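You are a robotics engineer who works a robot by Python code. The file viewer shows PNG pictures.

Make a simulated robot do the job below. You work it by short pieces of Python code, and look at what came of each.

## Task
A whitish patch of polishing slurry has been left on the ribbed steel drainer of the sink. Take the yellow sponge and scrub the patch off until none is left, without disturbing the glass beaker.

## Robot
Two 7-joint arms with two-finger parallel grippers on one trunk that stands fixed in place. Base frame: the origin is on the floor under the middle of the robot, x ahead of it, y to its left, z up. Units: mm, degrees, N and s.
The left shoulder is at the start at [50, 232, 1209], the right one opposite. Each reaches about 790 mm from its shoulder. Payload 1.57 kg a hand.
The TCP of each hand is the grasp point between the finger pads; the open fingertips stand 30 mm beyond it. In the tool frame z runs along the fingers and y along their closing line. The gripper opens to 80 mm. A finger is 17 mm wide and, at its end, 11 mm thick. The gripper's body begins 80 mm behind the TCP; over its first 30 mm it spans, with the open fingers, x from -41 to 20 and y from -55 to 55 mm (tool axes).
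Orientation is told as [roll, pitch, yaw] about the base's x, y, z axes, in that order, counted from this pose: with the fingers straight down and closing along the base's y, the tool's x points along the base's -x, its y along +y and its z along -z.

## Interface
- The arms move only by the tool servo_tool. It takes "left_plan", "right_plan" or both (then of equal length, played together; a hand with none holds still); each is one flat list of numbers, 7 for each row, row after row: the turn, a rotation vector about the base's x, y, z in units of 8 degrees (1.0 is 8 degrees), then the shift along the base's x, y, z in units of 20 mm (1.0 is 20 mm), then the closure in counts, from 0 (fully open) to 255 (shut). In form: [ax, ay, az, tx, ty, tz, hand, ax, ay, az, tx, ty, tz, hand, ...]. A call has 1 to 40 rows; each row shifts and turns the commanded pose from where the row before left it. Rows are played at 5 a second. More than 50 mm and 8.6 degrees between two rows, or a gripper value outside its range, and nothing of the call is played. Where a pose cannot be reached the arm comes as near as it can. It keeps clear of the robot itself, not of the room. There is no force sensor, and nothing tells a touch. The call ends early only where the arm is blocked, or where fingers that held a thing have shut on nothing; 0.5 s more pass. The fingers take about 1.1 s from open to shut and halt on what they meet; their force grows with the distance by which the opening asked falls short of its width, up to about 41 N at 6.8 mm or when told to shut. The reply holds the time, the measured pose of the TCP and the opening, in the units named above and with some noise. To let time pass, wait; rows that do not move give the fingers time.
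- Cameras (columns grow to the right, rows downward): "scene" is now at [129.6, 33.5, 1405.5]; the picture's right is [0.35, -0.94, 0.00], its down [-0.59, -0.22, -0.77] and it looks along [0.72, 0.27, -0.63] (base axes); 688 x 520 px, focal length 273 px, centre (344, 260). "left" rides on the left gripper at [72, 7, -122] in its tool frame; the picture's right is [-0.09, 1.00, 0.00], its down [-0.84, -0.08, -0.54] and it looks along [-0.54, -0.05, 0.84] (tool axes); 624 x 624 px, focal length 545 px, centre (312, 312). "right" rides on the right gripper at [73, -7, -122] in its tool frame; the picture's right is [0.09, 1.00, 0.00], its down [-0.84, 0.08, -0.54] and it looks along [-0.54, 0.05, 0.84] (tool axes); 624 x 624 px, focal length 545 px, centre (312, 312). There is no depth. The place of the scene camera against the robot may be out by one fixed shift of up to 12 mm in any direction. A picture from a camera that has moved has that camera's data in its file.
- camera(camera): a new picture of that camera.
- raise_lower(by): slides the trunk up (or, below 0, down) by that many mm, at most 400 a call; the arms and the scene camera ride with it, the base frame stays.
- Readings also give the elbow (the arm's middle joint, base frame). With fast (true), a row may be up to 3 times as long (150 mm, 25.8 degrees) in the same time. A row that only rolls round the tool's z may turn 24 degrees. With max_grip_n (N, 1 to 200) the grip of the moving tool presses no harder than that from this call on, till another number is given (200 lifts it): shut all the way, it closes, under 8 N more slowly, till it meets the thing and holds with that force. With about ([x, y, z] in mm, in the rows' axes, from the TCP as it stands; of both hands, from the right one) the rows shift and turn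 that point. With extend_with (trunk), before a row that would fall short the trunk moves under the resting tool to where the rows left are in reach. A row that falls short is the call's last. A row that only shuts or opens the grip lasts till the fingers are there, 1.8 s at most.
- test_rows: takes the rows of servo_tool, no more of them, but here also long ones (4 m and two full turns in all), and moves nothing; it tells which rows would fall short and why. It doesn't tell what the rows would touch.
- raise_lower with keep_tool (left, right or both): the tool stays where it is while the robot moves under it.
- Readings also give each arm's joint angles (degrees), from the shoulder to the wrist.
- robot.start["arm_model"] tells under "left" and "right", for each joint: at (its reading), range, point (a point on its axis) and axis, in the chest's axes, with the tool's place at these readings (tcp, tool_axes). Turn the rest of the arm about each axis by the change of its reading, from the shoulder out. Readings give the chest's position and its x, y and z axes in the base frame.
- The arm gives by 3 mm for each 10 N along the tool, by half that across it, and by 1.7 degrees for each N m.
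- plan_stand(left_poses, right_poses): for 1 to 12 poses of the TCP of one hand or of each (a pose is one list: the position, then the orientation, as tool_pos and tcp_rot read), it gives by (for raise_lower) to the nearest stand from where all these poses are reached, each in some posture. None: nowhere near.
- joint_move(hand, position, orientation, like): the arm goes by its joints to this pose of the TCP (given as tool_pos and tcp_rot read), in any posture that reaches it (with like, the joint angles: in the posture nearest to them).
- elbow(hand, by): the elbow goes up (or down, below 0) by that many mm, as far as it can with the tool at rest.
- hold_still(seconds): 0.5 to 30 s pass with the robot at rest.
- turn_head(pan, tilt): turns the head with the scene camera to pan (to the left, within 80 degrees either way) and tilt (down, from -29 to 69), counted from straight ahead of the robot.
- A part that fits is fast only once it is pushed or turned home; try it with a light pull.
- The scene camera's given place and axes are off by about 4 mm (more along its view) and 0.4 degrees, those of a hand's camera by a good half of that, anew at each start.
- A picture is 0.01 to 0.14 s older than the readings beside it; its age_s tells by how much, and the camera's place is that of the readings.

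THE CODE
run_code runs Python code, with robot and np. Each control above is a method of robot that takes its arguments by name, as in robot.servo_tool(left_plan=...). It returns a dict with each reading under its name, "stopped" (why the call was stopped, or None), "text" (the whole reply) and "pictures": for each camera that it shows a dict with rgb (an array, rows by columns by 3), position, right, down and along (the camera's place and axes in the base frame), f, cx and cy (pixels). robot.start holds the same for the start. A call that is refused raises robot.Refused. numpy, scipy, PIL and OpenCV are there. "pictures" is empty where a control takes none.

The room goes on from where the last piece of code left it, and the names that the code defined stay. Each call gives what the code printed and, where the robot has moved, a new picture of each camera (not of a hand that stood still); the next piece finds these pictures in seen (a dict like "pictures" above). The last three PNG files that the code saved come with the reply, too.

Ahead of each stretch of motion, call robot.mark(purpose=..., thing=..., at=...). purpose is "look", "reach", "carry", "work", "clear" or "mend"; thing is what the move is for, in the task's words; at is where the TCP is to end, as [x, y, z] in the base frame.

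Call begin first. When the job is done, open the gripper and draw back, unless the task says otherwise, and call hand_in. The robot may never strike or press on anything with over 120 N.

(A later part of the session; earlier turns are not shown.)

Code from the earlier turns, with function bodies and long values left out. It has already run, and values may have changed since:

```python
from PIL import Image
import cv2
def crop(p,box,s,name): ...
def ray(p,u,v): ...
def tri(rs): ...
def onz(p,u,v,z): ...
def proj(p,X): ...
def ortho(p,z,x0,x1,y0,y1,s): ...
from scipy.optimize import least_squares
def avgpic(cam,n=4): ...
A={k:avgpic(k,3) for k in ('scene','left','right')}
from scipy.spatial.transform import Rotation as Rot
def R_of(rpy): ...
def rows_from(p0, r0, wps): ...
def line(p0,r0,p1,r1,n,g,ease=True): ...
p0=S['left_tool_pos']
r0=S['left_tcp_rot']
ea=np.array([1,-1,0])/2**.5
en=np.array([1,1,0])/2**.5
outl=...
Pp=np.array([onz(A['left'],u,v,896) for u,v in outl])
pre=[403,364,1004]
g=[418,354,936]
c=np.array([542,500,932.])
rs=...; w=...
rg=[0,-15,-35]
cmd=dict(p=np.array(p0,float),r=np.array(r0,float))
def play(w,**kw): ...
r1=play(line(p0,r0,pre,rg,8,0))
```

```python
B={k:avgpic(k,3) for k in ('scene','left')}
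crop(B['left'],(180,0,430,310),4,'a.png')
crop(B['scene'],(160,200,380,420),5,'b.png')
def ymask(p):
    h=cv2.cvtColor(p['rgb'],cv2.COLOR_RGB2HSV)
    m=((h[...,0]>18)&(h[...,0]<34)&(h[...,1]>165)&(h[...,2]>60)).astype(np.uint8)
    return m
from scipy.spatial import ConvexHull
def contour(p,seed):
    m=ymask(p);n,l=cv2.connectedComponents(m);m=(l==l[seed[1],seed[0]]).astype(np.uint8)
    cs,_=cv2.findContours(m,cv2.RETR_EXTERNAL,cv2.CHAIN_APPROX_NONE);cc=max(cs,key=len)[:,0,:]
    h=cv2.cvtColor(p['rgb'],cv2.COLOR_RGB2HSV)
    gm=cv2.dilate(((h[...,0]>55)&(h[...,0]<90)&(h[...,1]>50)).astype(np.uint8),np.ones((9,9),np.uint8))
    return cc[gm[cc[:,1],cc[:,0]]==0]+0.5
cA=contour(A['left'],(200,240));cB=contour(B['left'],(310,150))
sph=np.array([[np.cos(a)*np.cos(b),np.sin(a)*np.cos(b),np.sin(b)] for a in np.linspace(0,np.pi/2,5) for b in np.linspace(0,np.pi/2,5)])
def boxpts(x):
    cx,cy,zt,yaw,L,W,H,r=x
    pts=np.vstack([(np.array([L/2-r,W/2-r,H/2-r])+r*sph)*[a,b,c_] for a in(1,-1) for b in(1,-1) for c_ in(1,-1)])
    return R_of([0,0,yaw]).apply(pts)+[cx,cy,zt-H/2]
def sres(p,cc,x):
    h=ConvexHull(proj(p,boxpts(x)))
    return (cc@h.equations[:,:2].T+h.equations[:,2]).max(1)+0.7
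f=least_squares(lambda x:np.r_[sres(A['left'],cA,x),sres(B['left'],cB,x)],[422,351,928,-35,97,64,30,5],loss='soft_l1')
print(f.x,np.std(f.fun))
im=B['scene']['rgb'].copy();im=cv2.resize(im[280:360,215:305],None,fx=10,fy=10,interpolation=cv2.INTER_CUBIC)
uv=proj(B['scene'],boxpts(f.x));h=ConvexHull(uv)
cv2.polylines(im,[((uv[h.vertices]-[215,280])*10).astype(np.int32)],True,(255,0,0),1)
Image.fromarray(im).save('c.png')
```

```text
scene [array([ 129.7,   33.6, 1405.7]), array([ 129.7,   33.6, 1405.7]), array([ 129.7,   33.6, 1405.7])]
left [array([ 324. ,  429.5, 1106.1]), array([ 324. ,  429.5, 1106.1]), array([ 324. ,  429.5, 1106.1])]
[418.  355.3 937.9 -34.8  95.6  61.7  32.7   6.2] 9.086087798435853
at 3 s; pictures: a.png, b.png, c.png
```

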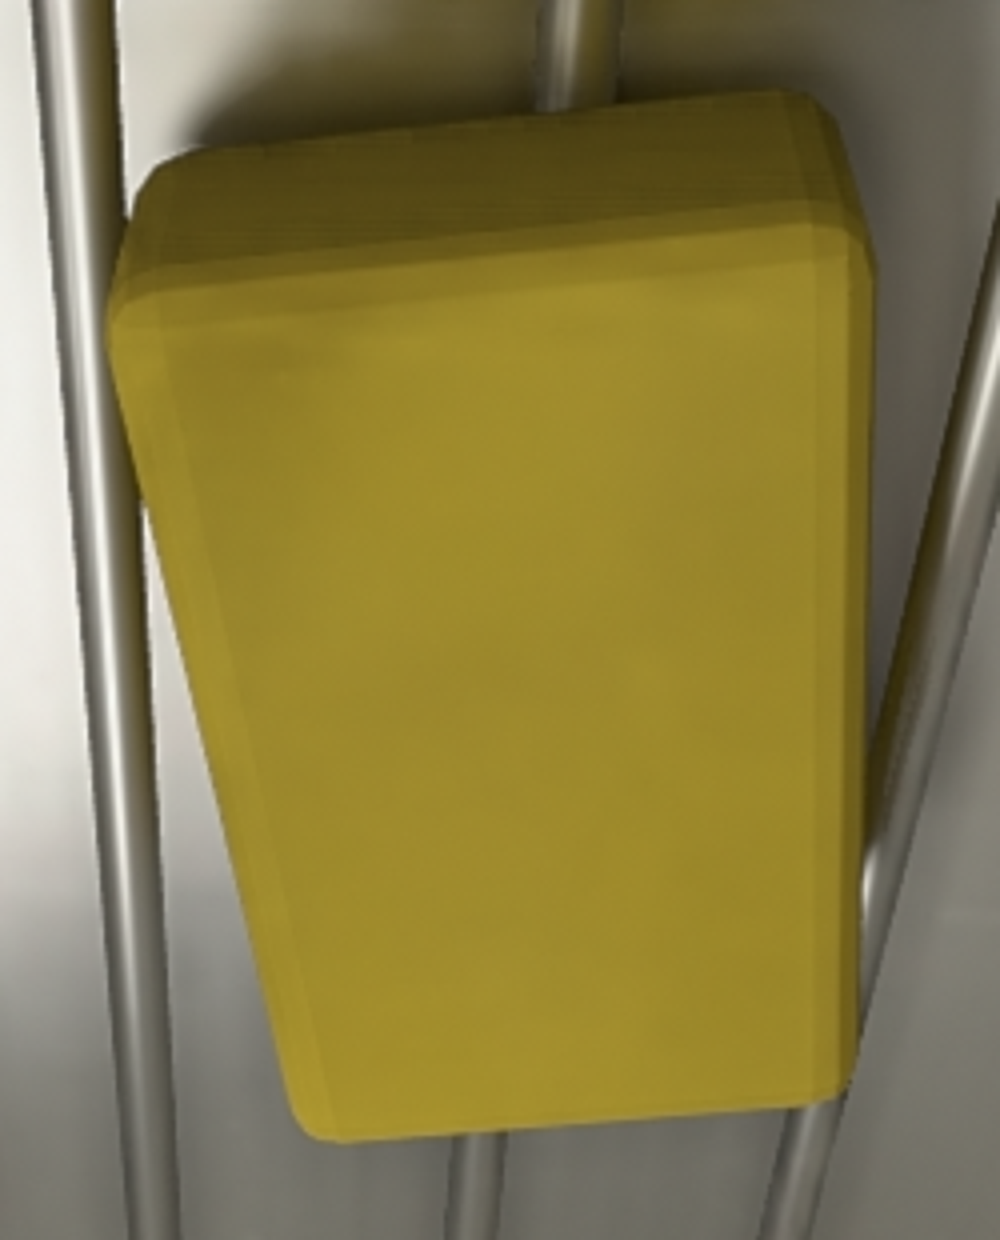

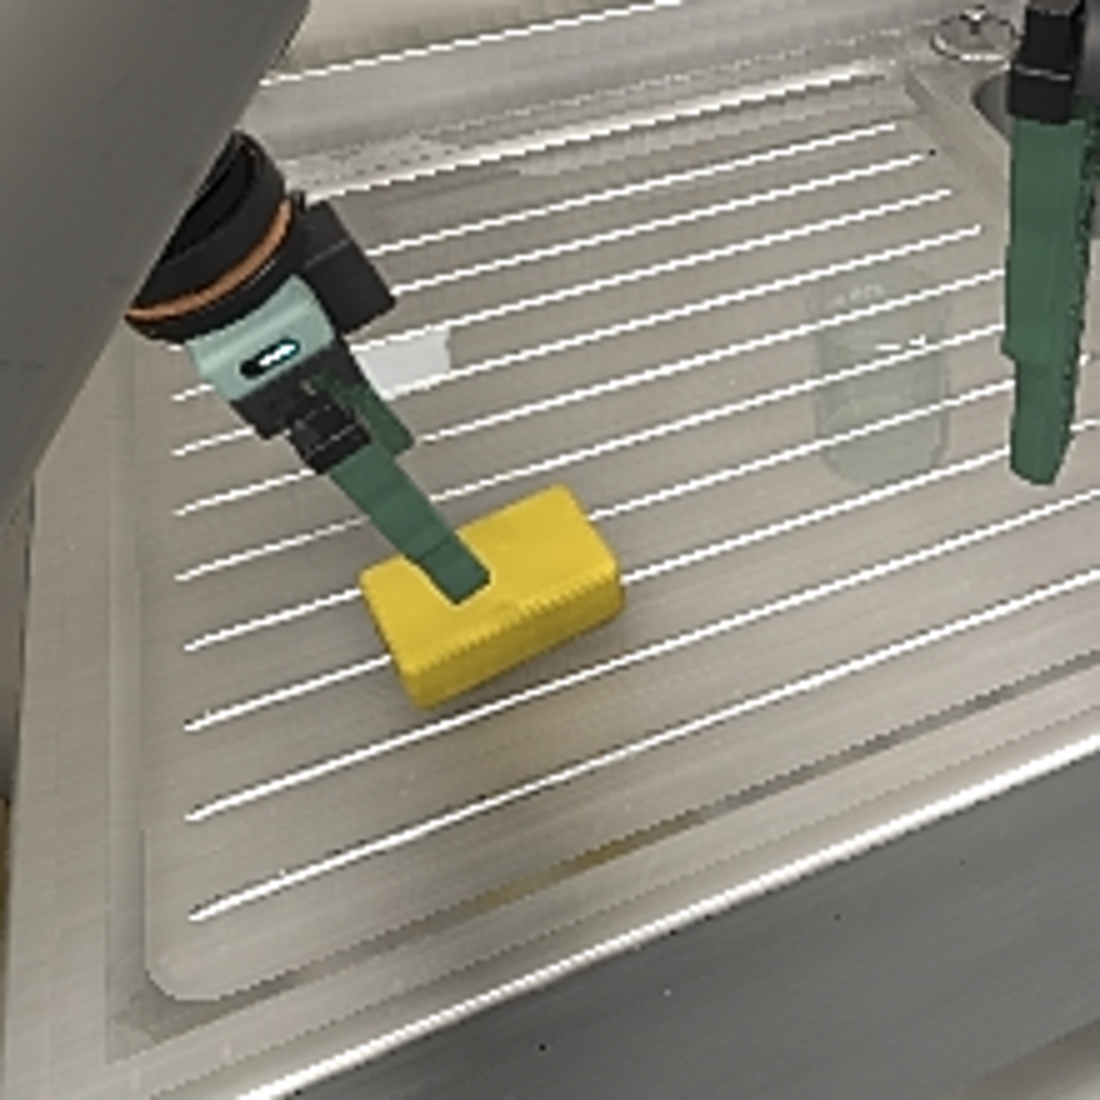

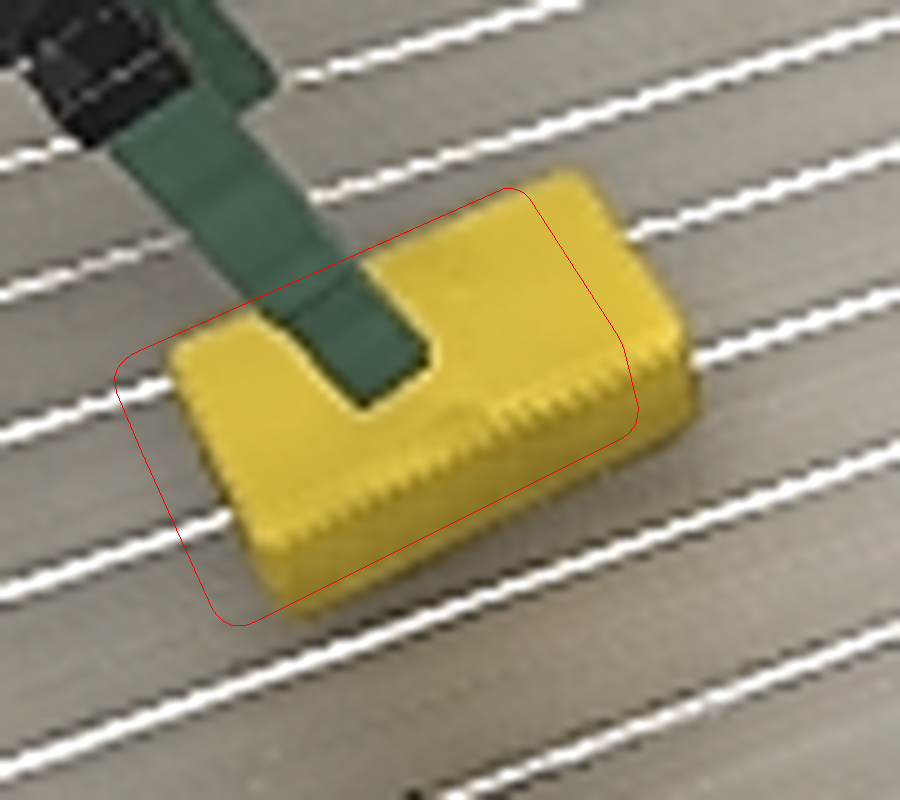

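```python
for a,b in [((181,491),(288,359)),((231,492),(317,386)),((330,492),(369,435)),((428,494),(418,477))]:
    print(tri([ray(B['left'],*a),ray(A['right'],*b)]))
x=f.x
cB2=cB[np.abs(sres(B['left'],cB,x))<3];cA2=cA[np.abs(sres(A['left'],cA,x))<3]
cB2=np.vstack([cB2,np.array([(220,148),(300,138),(400,128),(500,117),(600,106),(700,96),(770,90)])/4+[180,0]])
cS=contour(B['scene'],(268,312))
cS=np.array([(200,332),(240,314),(420,235),(480,208),(540,178),(610,205),(650,265),(692,345),(701,410),(640,467),(560,505),(480,543),(400,582),(340,610),(250,540),(215,460),(185,395)])/10+[215,280]
print(len(cB),len(cB2),len(cA),len(cA2))
def adj(p,d,local=True):
    M=np.array([p['right'],p['down'],p['along']]).T
    q=dict(p);q['position']=np.array(p['position'])+M@d[:3]
    M2=M@Rot.from_rotvec(d[3:],degrees=True).as_matrix()
    q['right'],q['down'],q['along']=M2.T;return q
obs=[('LA',0,{2:(233,36),3:(294,89),4:(350,137),5:(400,181)}),('LB',1,{1:(181,491),2:(231,492),4:(330,492),6:(428,494),7:(476,495)}),
('R',1,{1:(288,359),2:(317,386),3:(344,411),4:(369,435),5:(394,457),6:(418,477)}),
('S',0,{i+1:(u/5+160,v/5+200) for i,(u,v) in enumerate([(186,920),(183,821),(182,731),(180,652),(174,580),(172,516),(171,455),(171,400)])}),
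('S',1,{1:(408,305),2:(398,292),3:(388,281.5)})]
lines=[('LB',{1:[(70,0),(123,240)],2:[(198,0),(217,280),(226,420)],3:[(324,10),(299,295)],4:[(451,0),(421,130),(377,300)],5:[(578,0),(497,200)],6:[(618,148),(551,275)]}),
('LA',{1:[(147,3),(3,255)],2:[(100,242),(10,365)],5:[(200,392),(110,487)],6:[(430,238),(200,465)],7:[(445,300),(250,475)],8:[(465,349),(300,485)],9:[(480,393),(340,502)]})]
def res(z):
    x=z[:8];th,n0,pit,zz,sl,a0,a1=z[8:15];dl,dr,ds=z[15:21],z[21:27],z[27:33]
    C=dict(LA=adj(A['left'],dl),LB=adj(B['left'],dl),R=adj(A['right'],dr),S=adj(B['scene'],ds))
    C['LA']=adj(C['LA'],z[33:39]);C['LB']=adj(C['LB'],z[39:45])
    t=np.radians(th);e1=np.array([np.cos(t),np.sin(t),sl/1000]);e2=np.array([-np.sin(t),np.cos(t),0])
    pt=lambda i,a:e1*a+e2*(n0+(i-1)*pit)+[0,0,zz]
    r=[]
    for cn,e,o in obs:
        for i,uv in o.items(): r+=list((proj(C[cn],pt(i,(a0,a1)[e]))-uv)/1.0)
    for cn,o in lines:
        for i,l in o.items():
            u0,u1=proj(C[cn],pt(i,a0+60)),proj(C[cn],pt(i,a1));d=(u1-u0)/np.linalg.norm(u1-u0)
            r+=[(d[0]*(uv[1]-u0[1])-d[1]*(uv[0]-u0[0]))/1.5 for uv in l]
    r+=list(sres(C['LA'],cA2,x)/4)+list(sres(C['LB'],cB2,x)/5)+list((sres(C['S'],cS,x)-.7)/.7)
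    r+=list(dl/[1.5,1.5,2,.2,.2,.2])+list(dr/[2,2,2.5,.25,.25,.25])+list(ds/[7,7,8,.3,.3,.3])+list(z[33:39]/[.7,.7,.7,.1,.1,.1])+list(z[39:45]/[.7,.7,.7,.1,.1,.1])
    return np.array(r)
F=least_squares(res,np.r_[f.x,-45,457,44,897,0,-88,395,np.zeros(30)],loss='soft_l1')
np.set_printoptions(precision=2)
print(F.x[:8],F.x[8:15],F.x[15:].reshape(-1,6),np.std(F.fun),sep='\n')
print(np.sqrt(np.diag(np.linalg.inv(F.jac.T@F.jac)))[:15])
```

```text
(array([606.6,  43.2, 894.2]), [0.07301150241322854, 0.0730115024131787])
(array([637.6,  75. , 895. ]), [0.3528419739251142, 0.352841973925017])
(array([701.6, 138.2, 894. ]), [1.4940765317970315, 1.4940765317967968])
(array([761.9, 204.3, 896.1]), [1.346991442664003, 1.3469914426638447])
789 787 454 344
[422.51 351.79 931.78 -34.8   97.32  63.59  35.92   5.24]
[-44.9  457.85  44.72 894.52   4.77 -86.16 395.06]
[[ 0.04  0.41  0.19 -0.05 -0.    0.03]
 [ 1.33 -0.27  1.55  0.12  0.08  0.04]
 [-5.17  2.41 -5.67  0.02 -0.02 -0.22]
 [ 0.14  0.11 -0.61  0.02  0.   -0.01]
 [-0.13 -0.03  0.67 -0.03 -0.    0.02]]
0.2653724216951709
[1.71 1.51 2.66 0.24 1.18 0.61 1.13 0.81 0.18 1.33 0.35 2.84 4.17 2.05
 4.26]
at 3 s; pictures: none, as the robot has not moved
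```

```python
dS=F.x[27:33];SP=F.x[:8].copy()
cmd['p']=np.array(r1['left_tool_pos'],float)
g=np.array([418.4,354.7,938.])
robot.mark(purpose='reach',thing='yellow sponge',at=g.tolist())
r2=play(line(cmd['p'],rg,g,rg,5,0)+[(g,rg,0),(g,rg,255)],max_grip_n=30)
```

```text
cmd {'p': array([418.4, 354.7, 938. ]), 'r': array([  0., -15., -35.])} stopped None
clock: 7.0
left_tool_pos: [418.3, 352.3, 940.2]
left_tcp_rot: [0.1, -15.1, -35.1]
left_width: 22.7
left_joint angles: [120.5, -9.8, 139.2, 110.1, 85.5, 50.0, 55.8]
left_elbow: [307.6, 195.5, 1343.2]
right_tool_pos: [344.1, 42.6, 1201.7]
right_tcp_rot: [0.1, 0.0, 0.0]
right_width: 80.0
right_joint angles: [113.1, 3.4, -76.8, 86.3, -67.1, 104.8, -91.4]
right_elbow: [321.5, -230.2, 1329.1]
left joints allow a turn about the tool's z of: [230.0, -110.0]
trunk travel left (down, up): [-378.0, 65.0]
chest position: [-0.4, -0.4, 1210.6]
chest axes: [[1.0, 0.0, 0.0003], [0.0, 1.0, 0.0002], [-0.0003, -0.0002, 1.0]]
head pan, tilt: [20.5, 39.4]
at 7 s; pictures: scene, left
```

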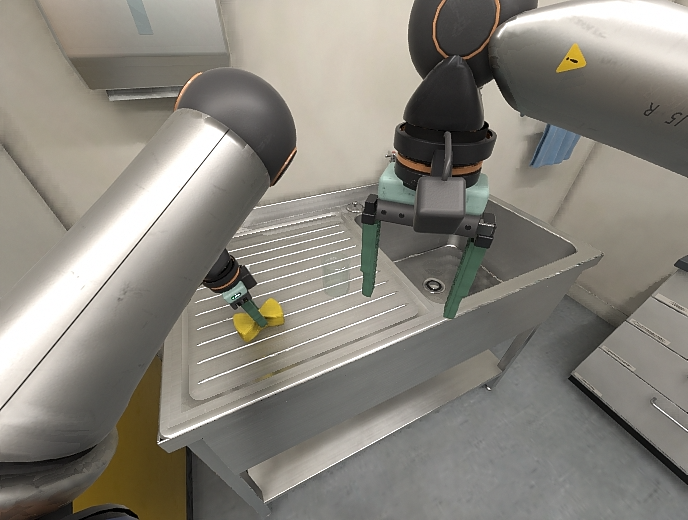

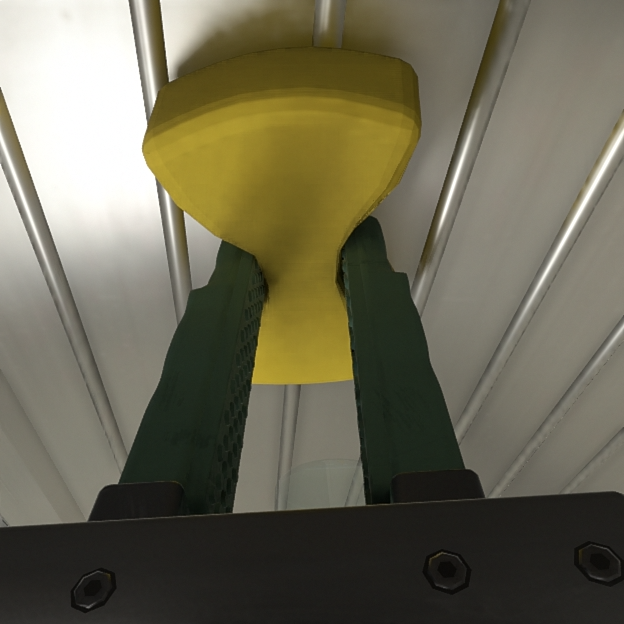

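```python
C_={k:avgpic(k,3) for k in ('scene','left')}
crop(C_['scene'],(210,275,305,355),11,'a.png')
crop(C_['left'],(120,20,480,420),3,'b.png')
print(robot.camera(camera='left')['text'])
Sc=adj(B['scene'],dS)
print([onz(Sc,u/5+160,v/5+200,896) for u,v in [(448,326),(448,372),(385,400)]])
LA=adj(adj(A['left'],F.x[15:21]),F.x[33:39])
Pp=np.array([onz(LA,u,v,896) for u,v in outl]);print(Pp,(Pp@ea).min(),(Pp@ea).max(),(Pp@en).min(),(Pp@en).max())
```

```text
scene [array([ 129.3,   33.2, 1405.8]), array([ 129.3,   33.2, 1405.8]), array([ 129.3,   33.2, 1405.8])]
left [array([ 337.9,  417.2, 1038.8]), array([ 337.9,  417.2, 1038.8]), array([ 337.9,  417.2, 1038.8])]
taken
[array([587.87, 500.77, 896.  ]), array([554.83, 477.13, 896.  ]), array([523.85, 495.44, 896.  ])]
[[550.01 473.67 896.  ]
 [536.86 479.77 896.  ]
 [524.27 491.33 896.  ]
 [512.34 500.96 896.  ]
 [509.53 511.77 896.  ]
 [514.05 519.47 896.  ]
 [528.46 528.03 896.  ]
 [551.23 532.29 896.  ]
 [564.12 519.79 896.  ]
 [579.22 506.51 896.  ]
 [585.54 496.31 896.  ]
 [580.07 491.38 896.  ]
 [566.71 481.8  896.  ]] -3.8332871747704305 63.0909989252861 716.5122733733458 767.7221207904093
at 7 s; pictures: a.png, b.png
```

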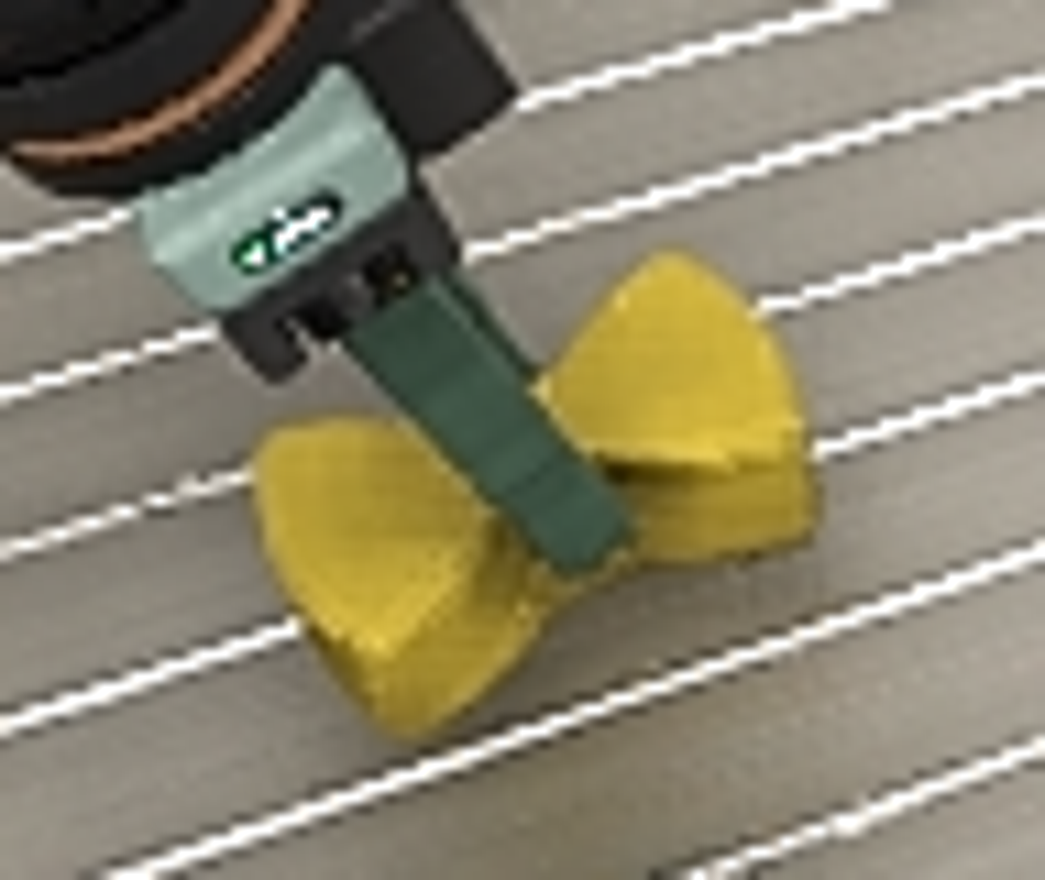

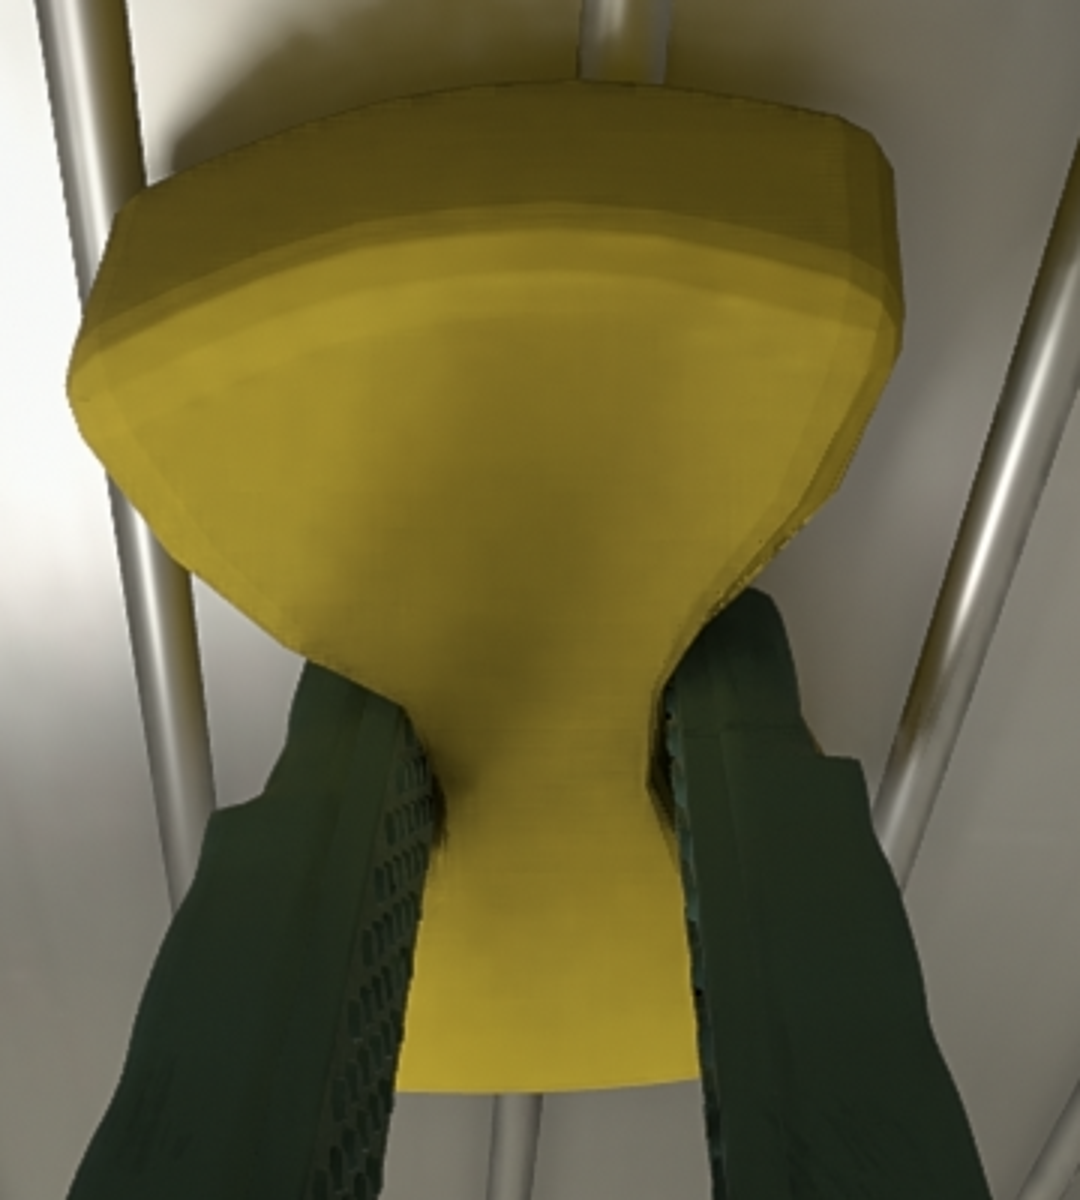

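```python
rs=[0,-15,-25]
def tcp_at(a,n,z,yaw=-25):
    d=np.array([np.cos(np.radians(yaw)),np.sin(np.radians(yaw)),0])
    return a*ea+n*en-4*d+[0,0,z]
def arc(p0,r0,p1,r1,h,n,gv):
    w=[]
    for i in range(1,n+1):
        t=i/n;s=10*t**3-15*t**4+6*t**5
        q=np.array(p0)*(1-s)+np.array(p1)*s+[0,0,h*np.sin(np.pi*t)**0.9 if i<n else 0]
        w.append((q,np.array(r0)*(1-s)+np.array(r1)*s,gv))
    return w
st=tcp_at(-15,730,942)
w=arc(cmd['p'],rg,st,rs,40,10,255)
print(robot.test_rows(left_plan=rows_from(cmd['p'],cmd['r'],w+[(tcp_at(a,n,933),rs,255) for a,n in [(75,730),(-20,760),(80,760)]]))['text'])
robot.mark(purpose='carry',thing='yellow sponge',at=st.tolist())
r3=play(w)
crop(r3['pictures']['scene'] if 'scene' in r3['pictures'] else avgpic('scene',1),(180,215,300,315),9,'a.png')
```

```text
every row is in reach
cmd {'p': array([501.96, 528.49, 942.  ]), 'r': array([  0., -15., -25.])} stopped None
clock: 9.5
left_tool_pos: [502.0, 525.8, 943.7]
left_tcp_rot: [0.2, -15.1, -25.1]
left_width: 20.4
left_joint angles: [103.9, 15.0, 127.3, 62.7, 72.7, 63.4, 82.7]
left_elbow: [325.8, 325.5, 1266.0]
right_tool_pos: [344.2, 42.5, 1201.8]
right_tcp_rot: [0.1, 0.0, 0.0]
right_width: 80.0
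right_joint angles: [113.1, 3.4, -76.8, 86.4, -67.2, 104.8, -91.3]
right_elbow: [321.5, -230.2, 1329.1]
left joints allow a turn about the tool's z of: [260.0, -90.0]
trunk travel left (down, up): [-378.0, 65.0]
chest position: [-1.1, 0.1, 1211.0]
chest axes: [[1.0, 0.0, 0.0003], [0.0, 1.0, 0.0003], [-0.0003, -0.0003, 1.0]]
head pan, tilt: [20.5, 39.4]
scene [array([ 129.3,   33.1, 1406.4])]
at 9 s; pictures: scene, left, a.png
```

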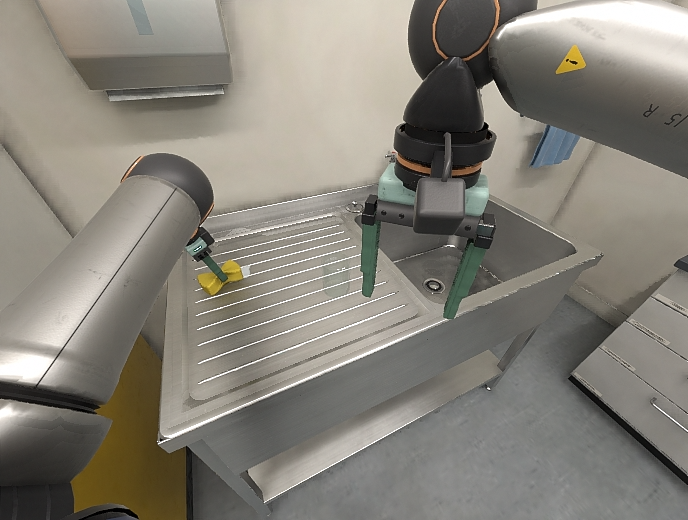

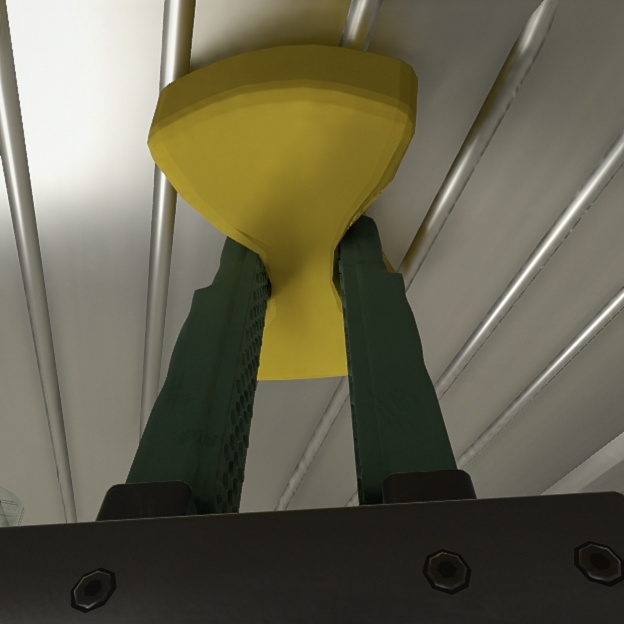

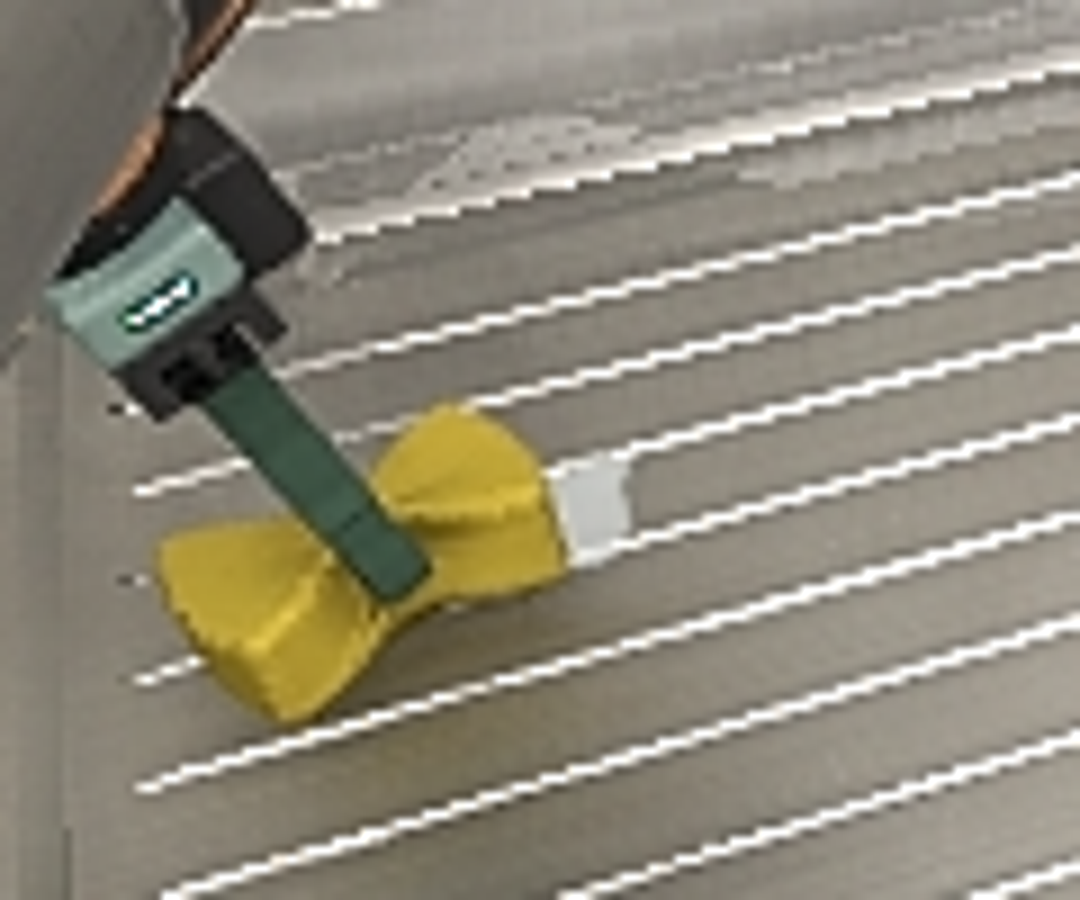

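```python
cmd['p']=np.array(r3['left_tool_pos'],float)
def strokes(pts,z,k=4):
    w=[]
    for (a0,n0),(a1,n1) in zip(pts[:-1],pts[1:]):
        for i in range(1,k+1):
            t=i/k;s=(1-np.cos(np.pi*t))/2
            w.append((tcp_at(a0+(a1-a0)*s,n0+(n1-n0)*t,z),rs,255))
    return w
zs=934.5
pts=[(-15,730),(75,728),(-15,730),(75,738),(-15,742),(75,748),(-15,754),(75,756),(-25,748)]
w=[(tcp_at(-15,730,938),rs,255),(tcp_at(-15,730,zs),rs,255)]+strokes(pts,zs)
robot.mark(purpose='work',thing='patch of polishing slurry',at=w[-1][0].tolist())
r4=play(w)
crop(avgpic('scene',3),(180,215,300,315),9,'a.png')
```

```text
cmd {'p': array([507.61, 548.28, 934.5 ]), 'r': array([  0., -15., -25.])} stopped None
clock: 16.8
left_tool_pos: [507.9, 547.8, 937.4]
left_tcp_rot: [0.2, -15.6, -25.2]
left_width: 20.9
left_joint angles: [99.4, 19.0, 125.3, 53.7, 74.9, 66.5, 85.1]
left_elbow: [319.5, 343.2, 1242.4]
right_tool_pos: [344.5, 41.9, 1201.3]
right_tcp_rot: [0.2, 0.0, 0.0]
right_width: 80.0
right_joint angles: [113.2, 3.4, -76.7, 86.2, -67.1, 104.9, -91.4]
right_elbow: [320.4, -228.5, 1328.0]
left joints allow a turn about the tool's z of: [260.0, -80.0]
trunk travel left (down, up): [-378.0, 65.0]
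chest position: [-0.9, -0.5, 1208.9]
chest axes: [[1.0, 0.0, 0.0004], [0.0, 1.0, 0.001], [-0.0004, -0.001, 1.0]]
head pan, tilt: [20.5, 39.4]
scene [array([ 129.2,   32.3, 1405.2]), array([ 129.2,   32.3, 1405.2]), array([ 129.2,   32.3, 1405.2])]
at 17 s; pictures: scene, left, a.png
```

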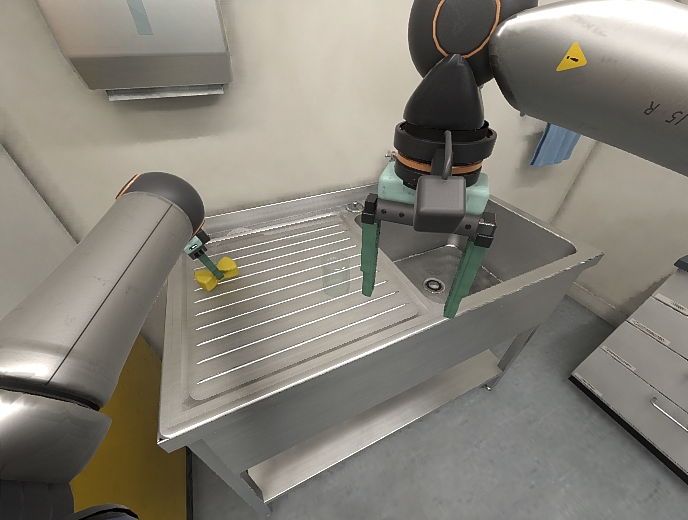

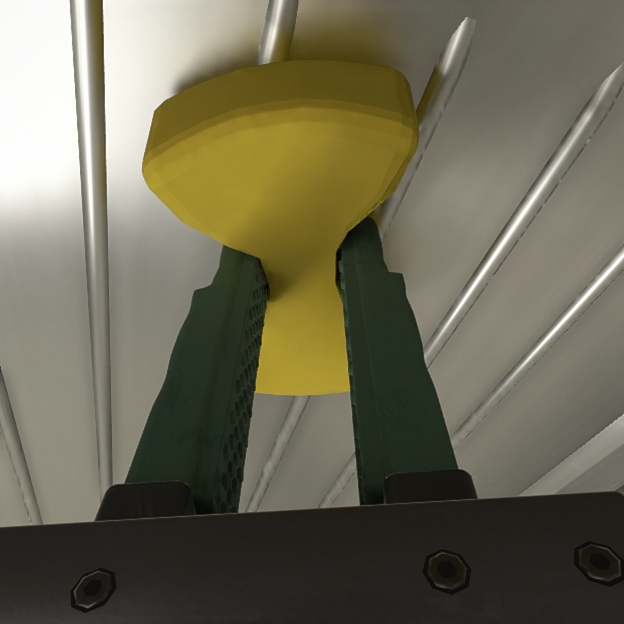

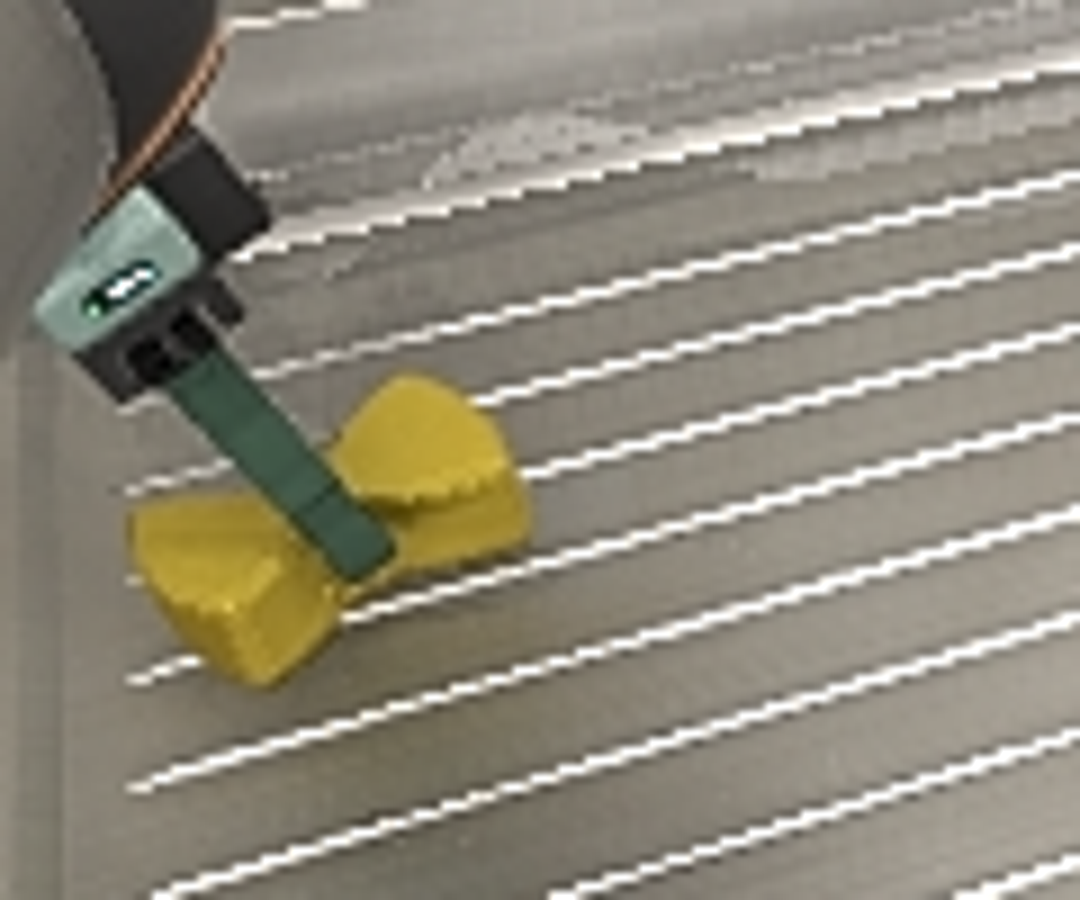

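```python
pl=seen['left']
def cam_at(pos,rpy):
    R=R_of(rpy)*R_of(r4['left_tcp_rot']).inv();q=dict(pl)
    q['position']=np.array(pos)+R.apply(np.array(pl['position'])-r4['left_tool_pos'])
    for k in ('right','down','along'):q[k]=R.apply(np.array(pl[k]))
    return q
im=pl['rgb'].copy()
for (t,z),col in zip([(0.4,985),(0.5,985),(0.6,985)],[(255,0,0),(0,0,255),(255,0,255)]):
    q=cmd['p']*(1-t)+g*t;q[2]=z
    uv=proj(cam_at(q,[0,-15,-25-6*t]),Pp);print(q)
    cv2.polylines(im,[uv.astype(np.int32)],True,col,1)
Image.fromarray(im).save('a.png')
```

```text
[471.93 470.85 985.  ]
[463.01 451.49 985.  ]
[454.09 432.13 985.  ]
at 17 s; pictures: a.png
```

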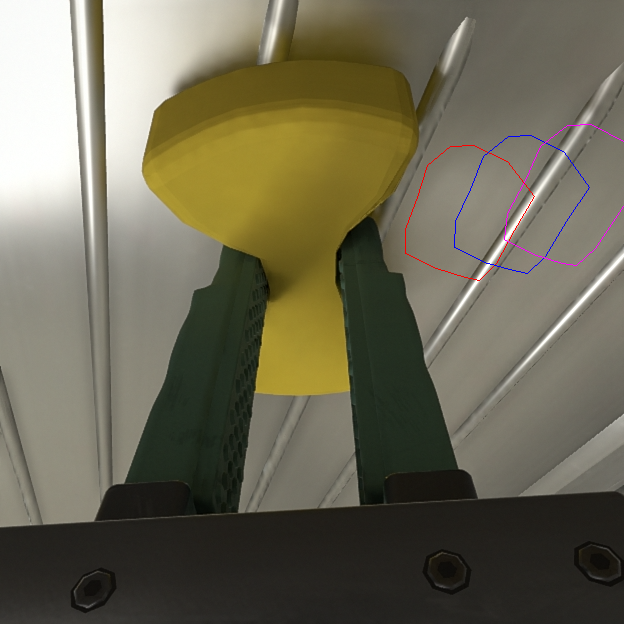

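```python
home=np.array([418.4,353.5,940.5])
wb=arc(cmd['p'],rs,home,rg,46,12,255)
wb=[(q,[0,-15,-25-10*((i+1)/12)**1.7],gv) for i,(q,_,gv) in enumerate(wb)]
robot.mark(purpose='carry',thing='yellow sponge',at=home.tolist())
r5=play(wb[:6])
D={k:avgpic(k,5) for k in ('scene','left')}
im=D['left']['rgb'].copy()
im=cv2.resize(im[20:360,380:624],None,fx=4,fy=4,interpolation=cv2.INTER_CUBIC)
im2=im.copy();cv2.polylines(im2,[((proj(D['left'],Pp)-[380,20])*4).astype(np.int32)],True,(255,0,0),1)
Image.fromarray(np.hstack([im,im2])).save('a.png')
crop(D['scene'],(180,215,300,315),9,'b.png')
```

```text
cmd {'p': array([463.01, 450.89, 983.5 ]), 'r': array([  0.  , -15.  , -28.08])} stopped None
clock: 18.4
left_tool_pos: [463.2, 452.1, 979.9]
left_tcp_rot: [0.0, -14.7, -28.1]
left_width: 20.4
left_joint angles: [114.2, -0.9, 124.8, 88.9, 77.1, 63.0, 71.8]
left_elbow: [322.1, 245.3, 1315.5]
right_tool_pos: [344.4, 41.9, 1202.3]
right_tcp_rot: [0.1, 0.0, 0.0]
right_width: 80.0
right_joint angles: [113.2, 3.4, -76.7, 86.1, -67.0, 105.0, -91.4]
right_elbow: [320.4, -228.5, 1328.0]
left joints allow a turn about the tool's z of: [250.0, -100.0]
trunk travel left (down, up): [-378.0, 65.0]
chest position: [0.0, -0.7, 1209.3]
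chest axes: [[1.0, 0.0, 0.0], [0.0, 1.0, -0.0002], [0.0, 0.0002, 1.0]]
head pan, tilt: [20.5, 39.4]
scene [array([ 129.8,   33.9, 1405.1]), array([ 129.8,   33.9, 1405.1]), array([ 129.8,   33.9, 1405.1]), array([ 129.8,   33.9, 1405.1]), array([ 129.8,   33.9, 1405.1])]
left [array([ 376.3,  505.6, 1079.6]), array([ 376.3,  505.6, 1079.6]), array([ 376.3,  505.6, 1079.6]), array([ 376.3,  505.6, 1079.6]), array([ 376.3,  505.6, 1079.6])]
at 18 s; pictures: scene, left, a.png, b.png
```

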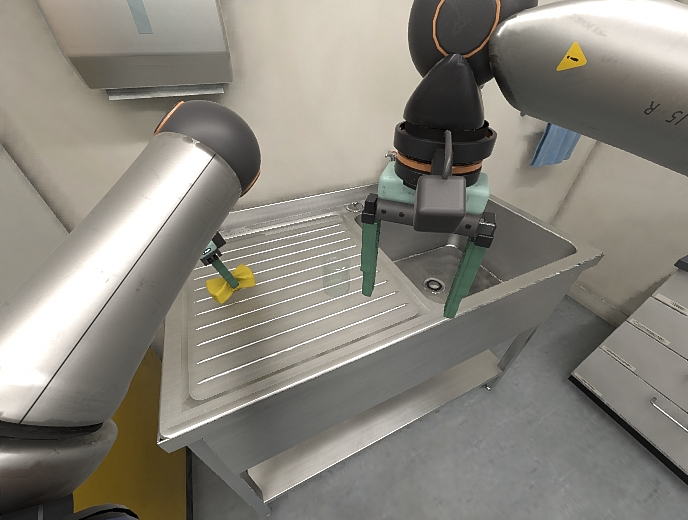

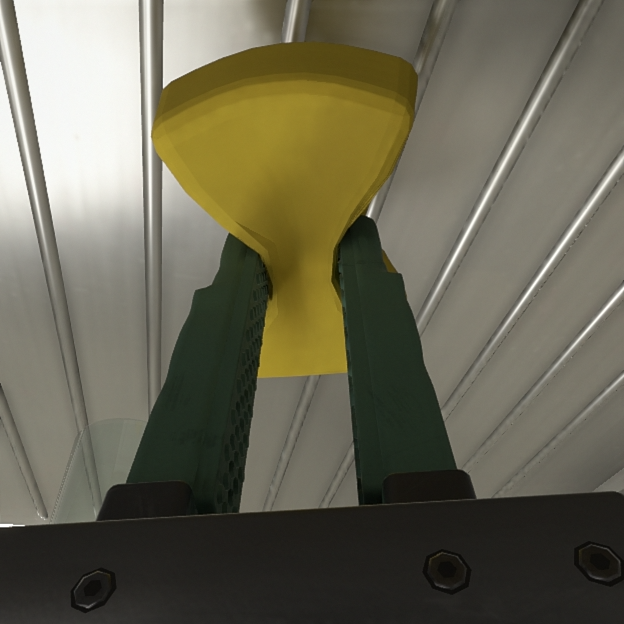

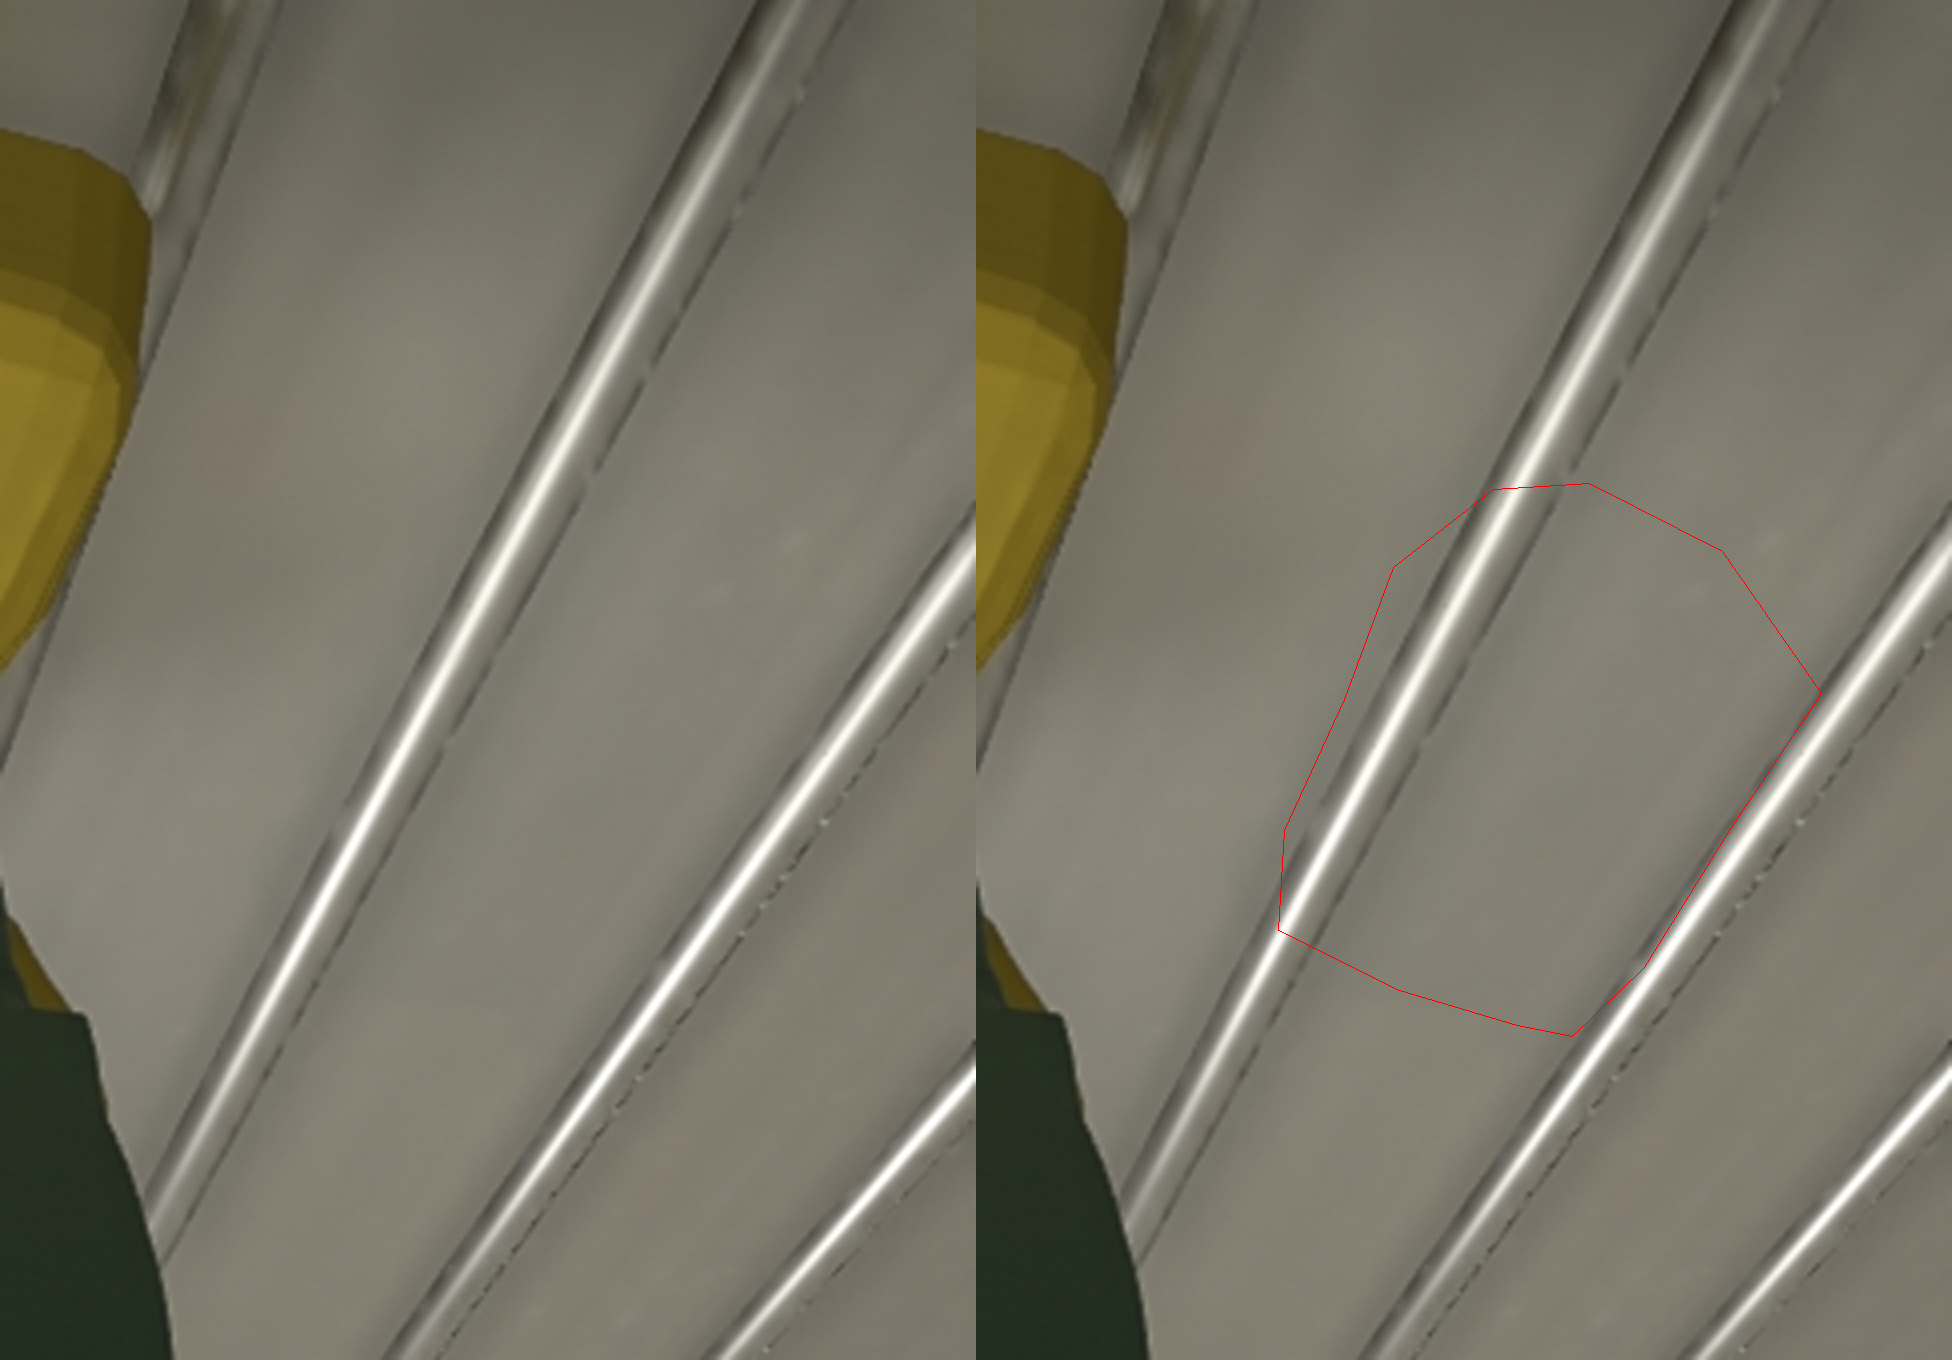

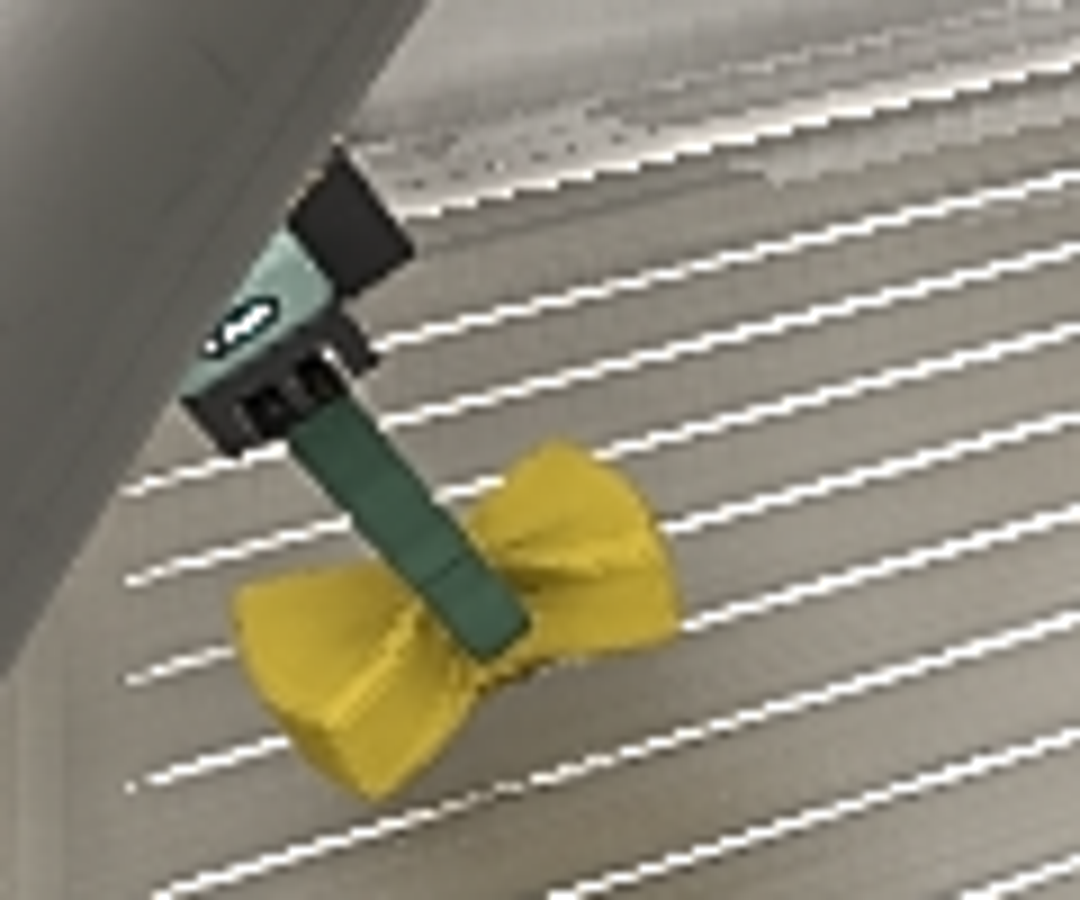

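```python
o=[]
for p in (A['left'],D['left']):
    im=ortho(p,895,470,640,440,570,5).astype(float)
    m=np.median(im[300:600,150:450].reshape(-1,3),0) if p is D['left'] else np.median(im.reshape(-1,3),0)
    o.append(np.clip((im-m)*5+128,0,255).astype(np.uint8))
Image.fromarray(np.hstack(o)).save('a.png')
```

```text
at 18 s; pictures: a.png
```

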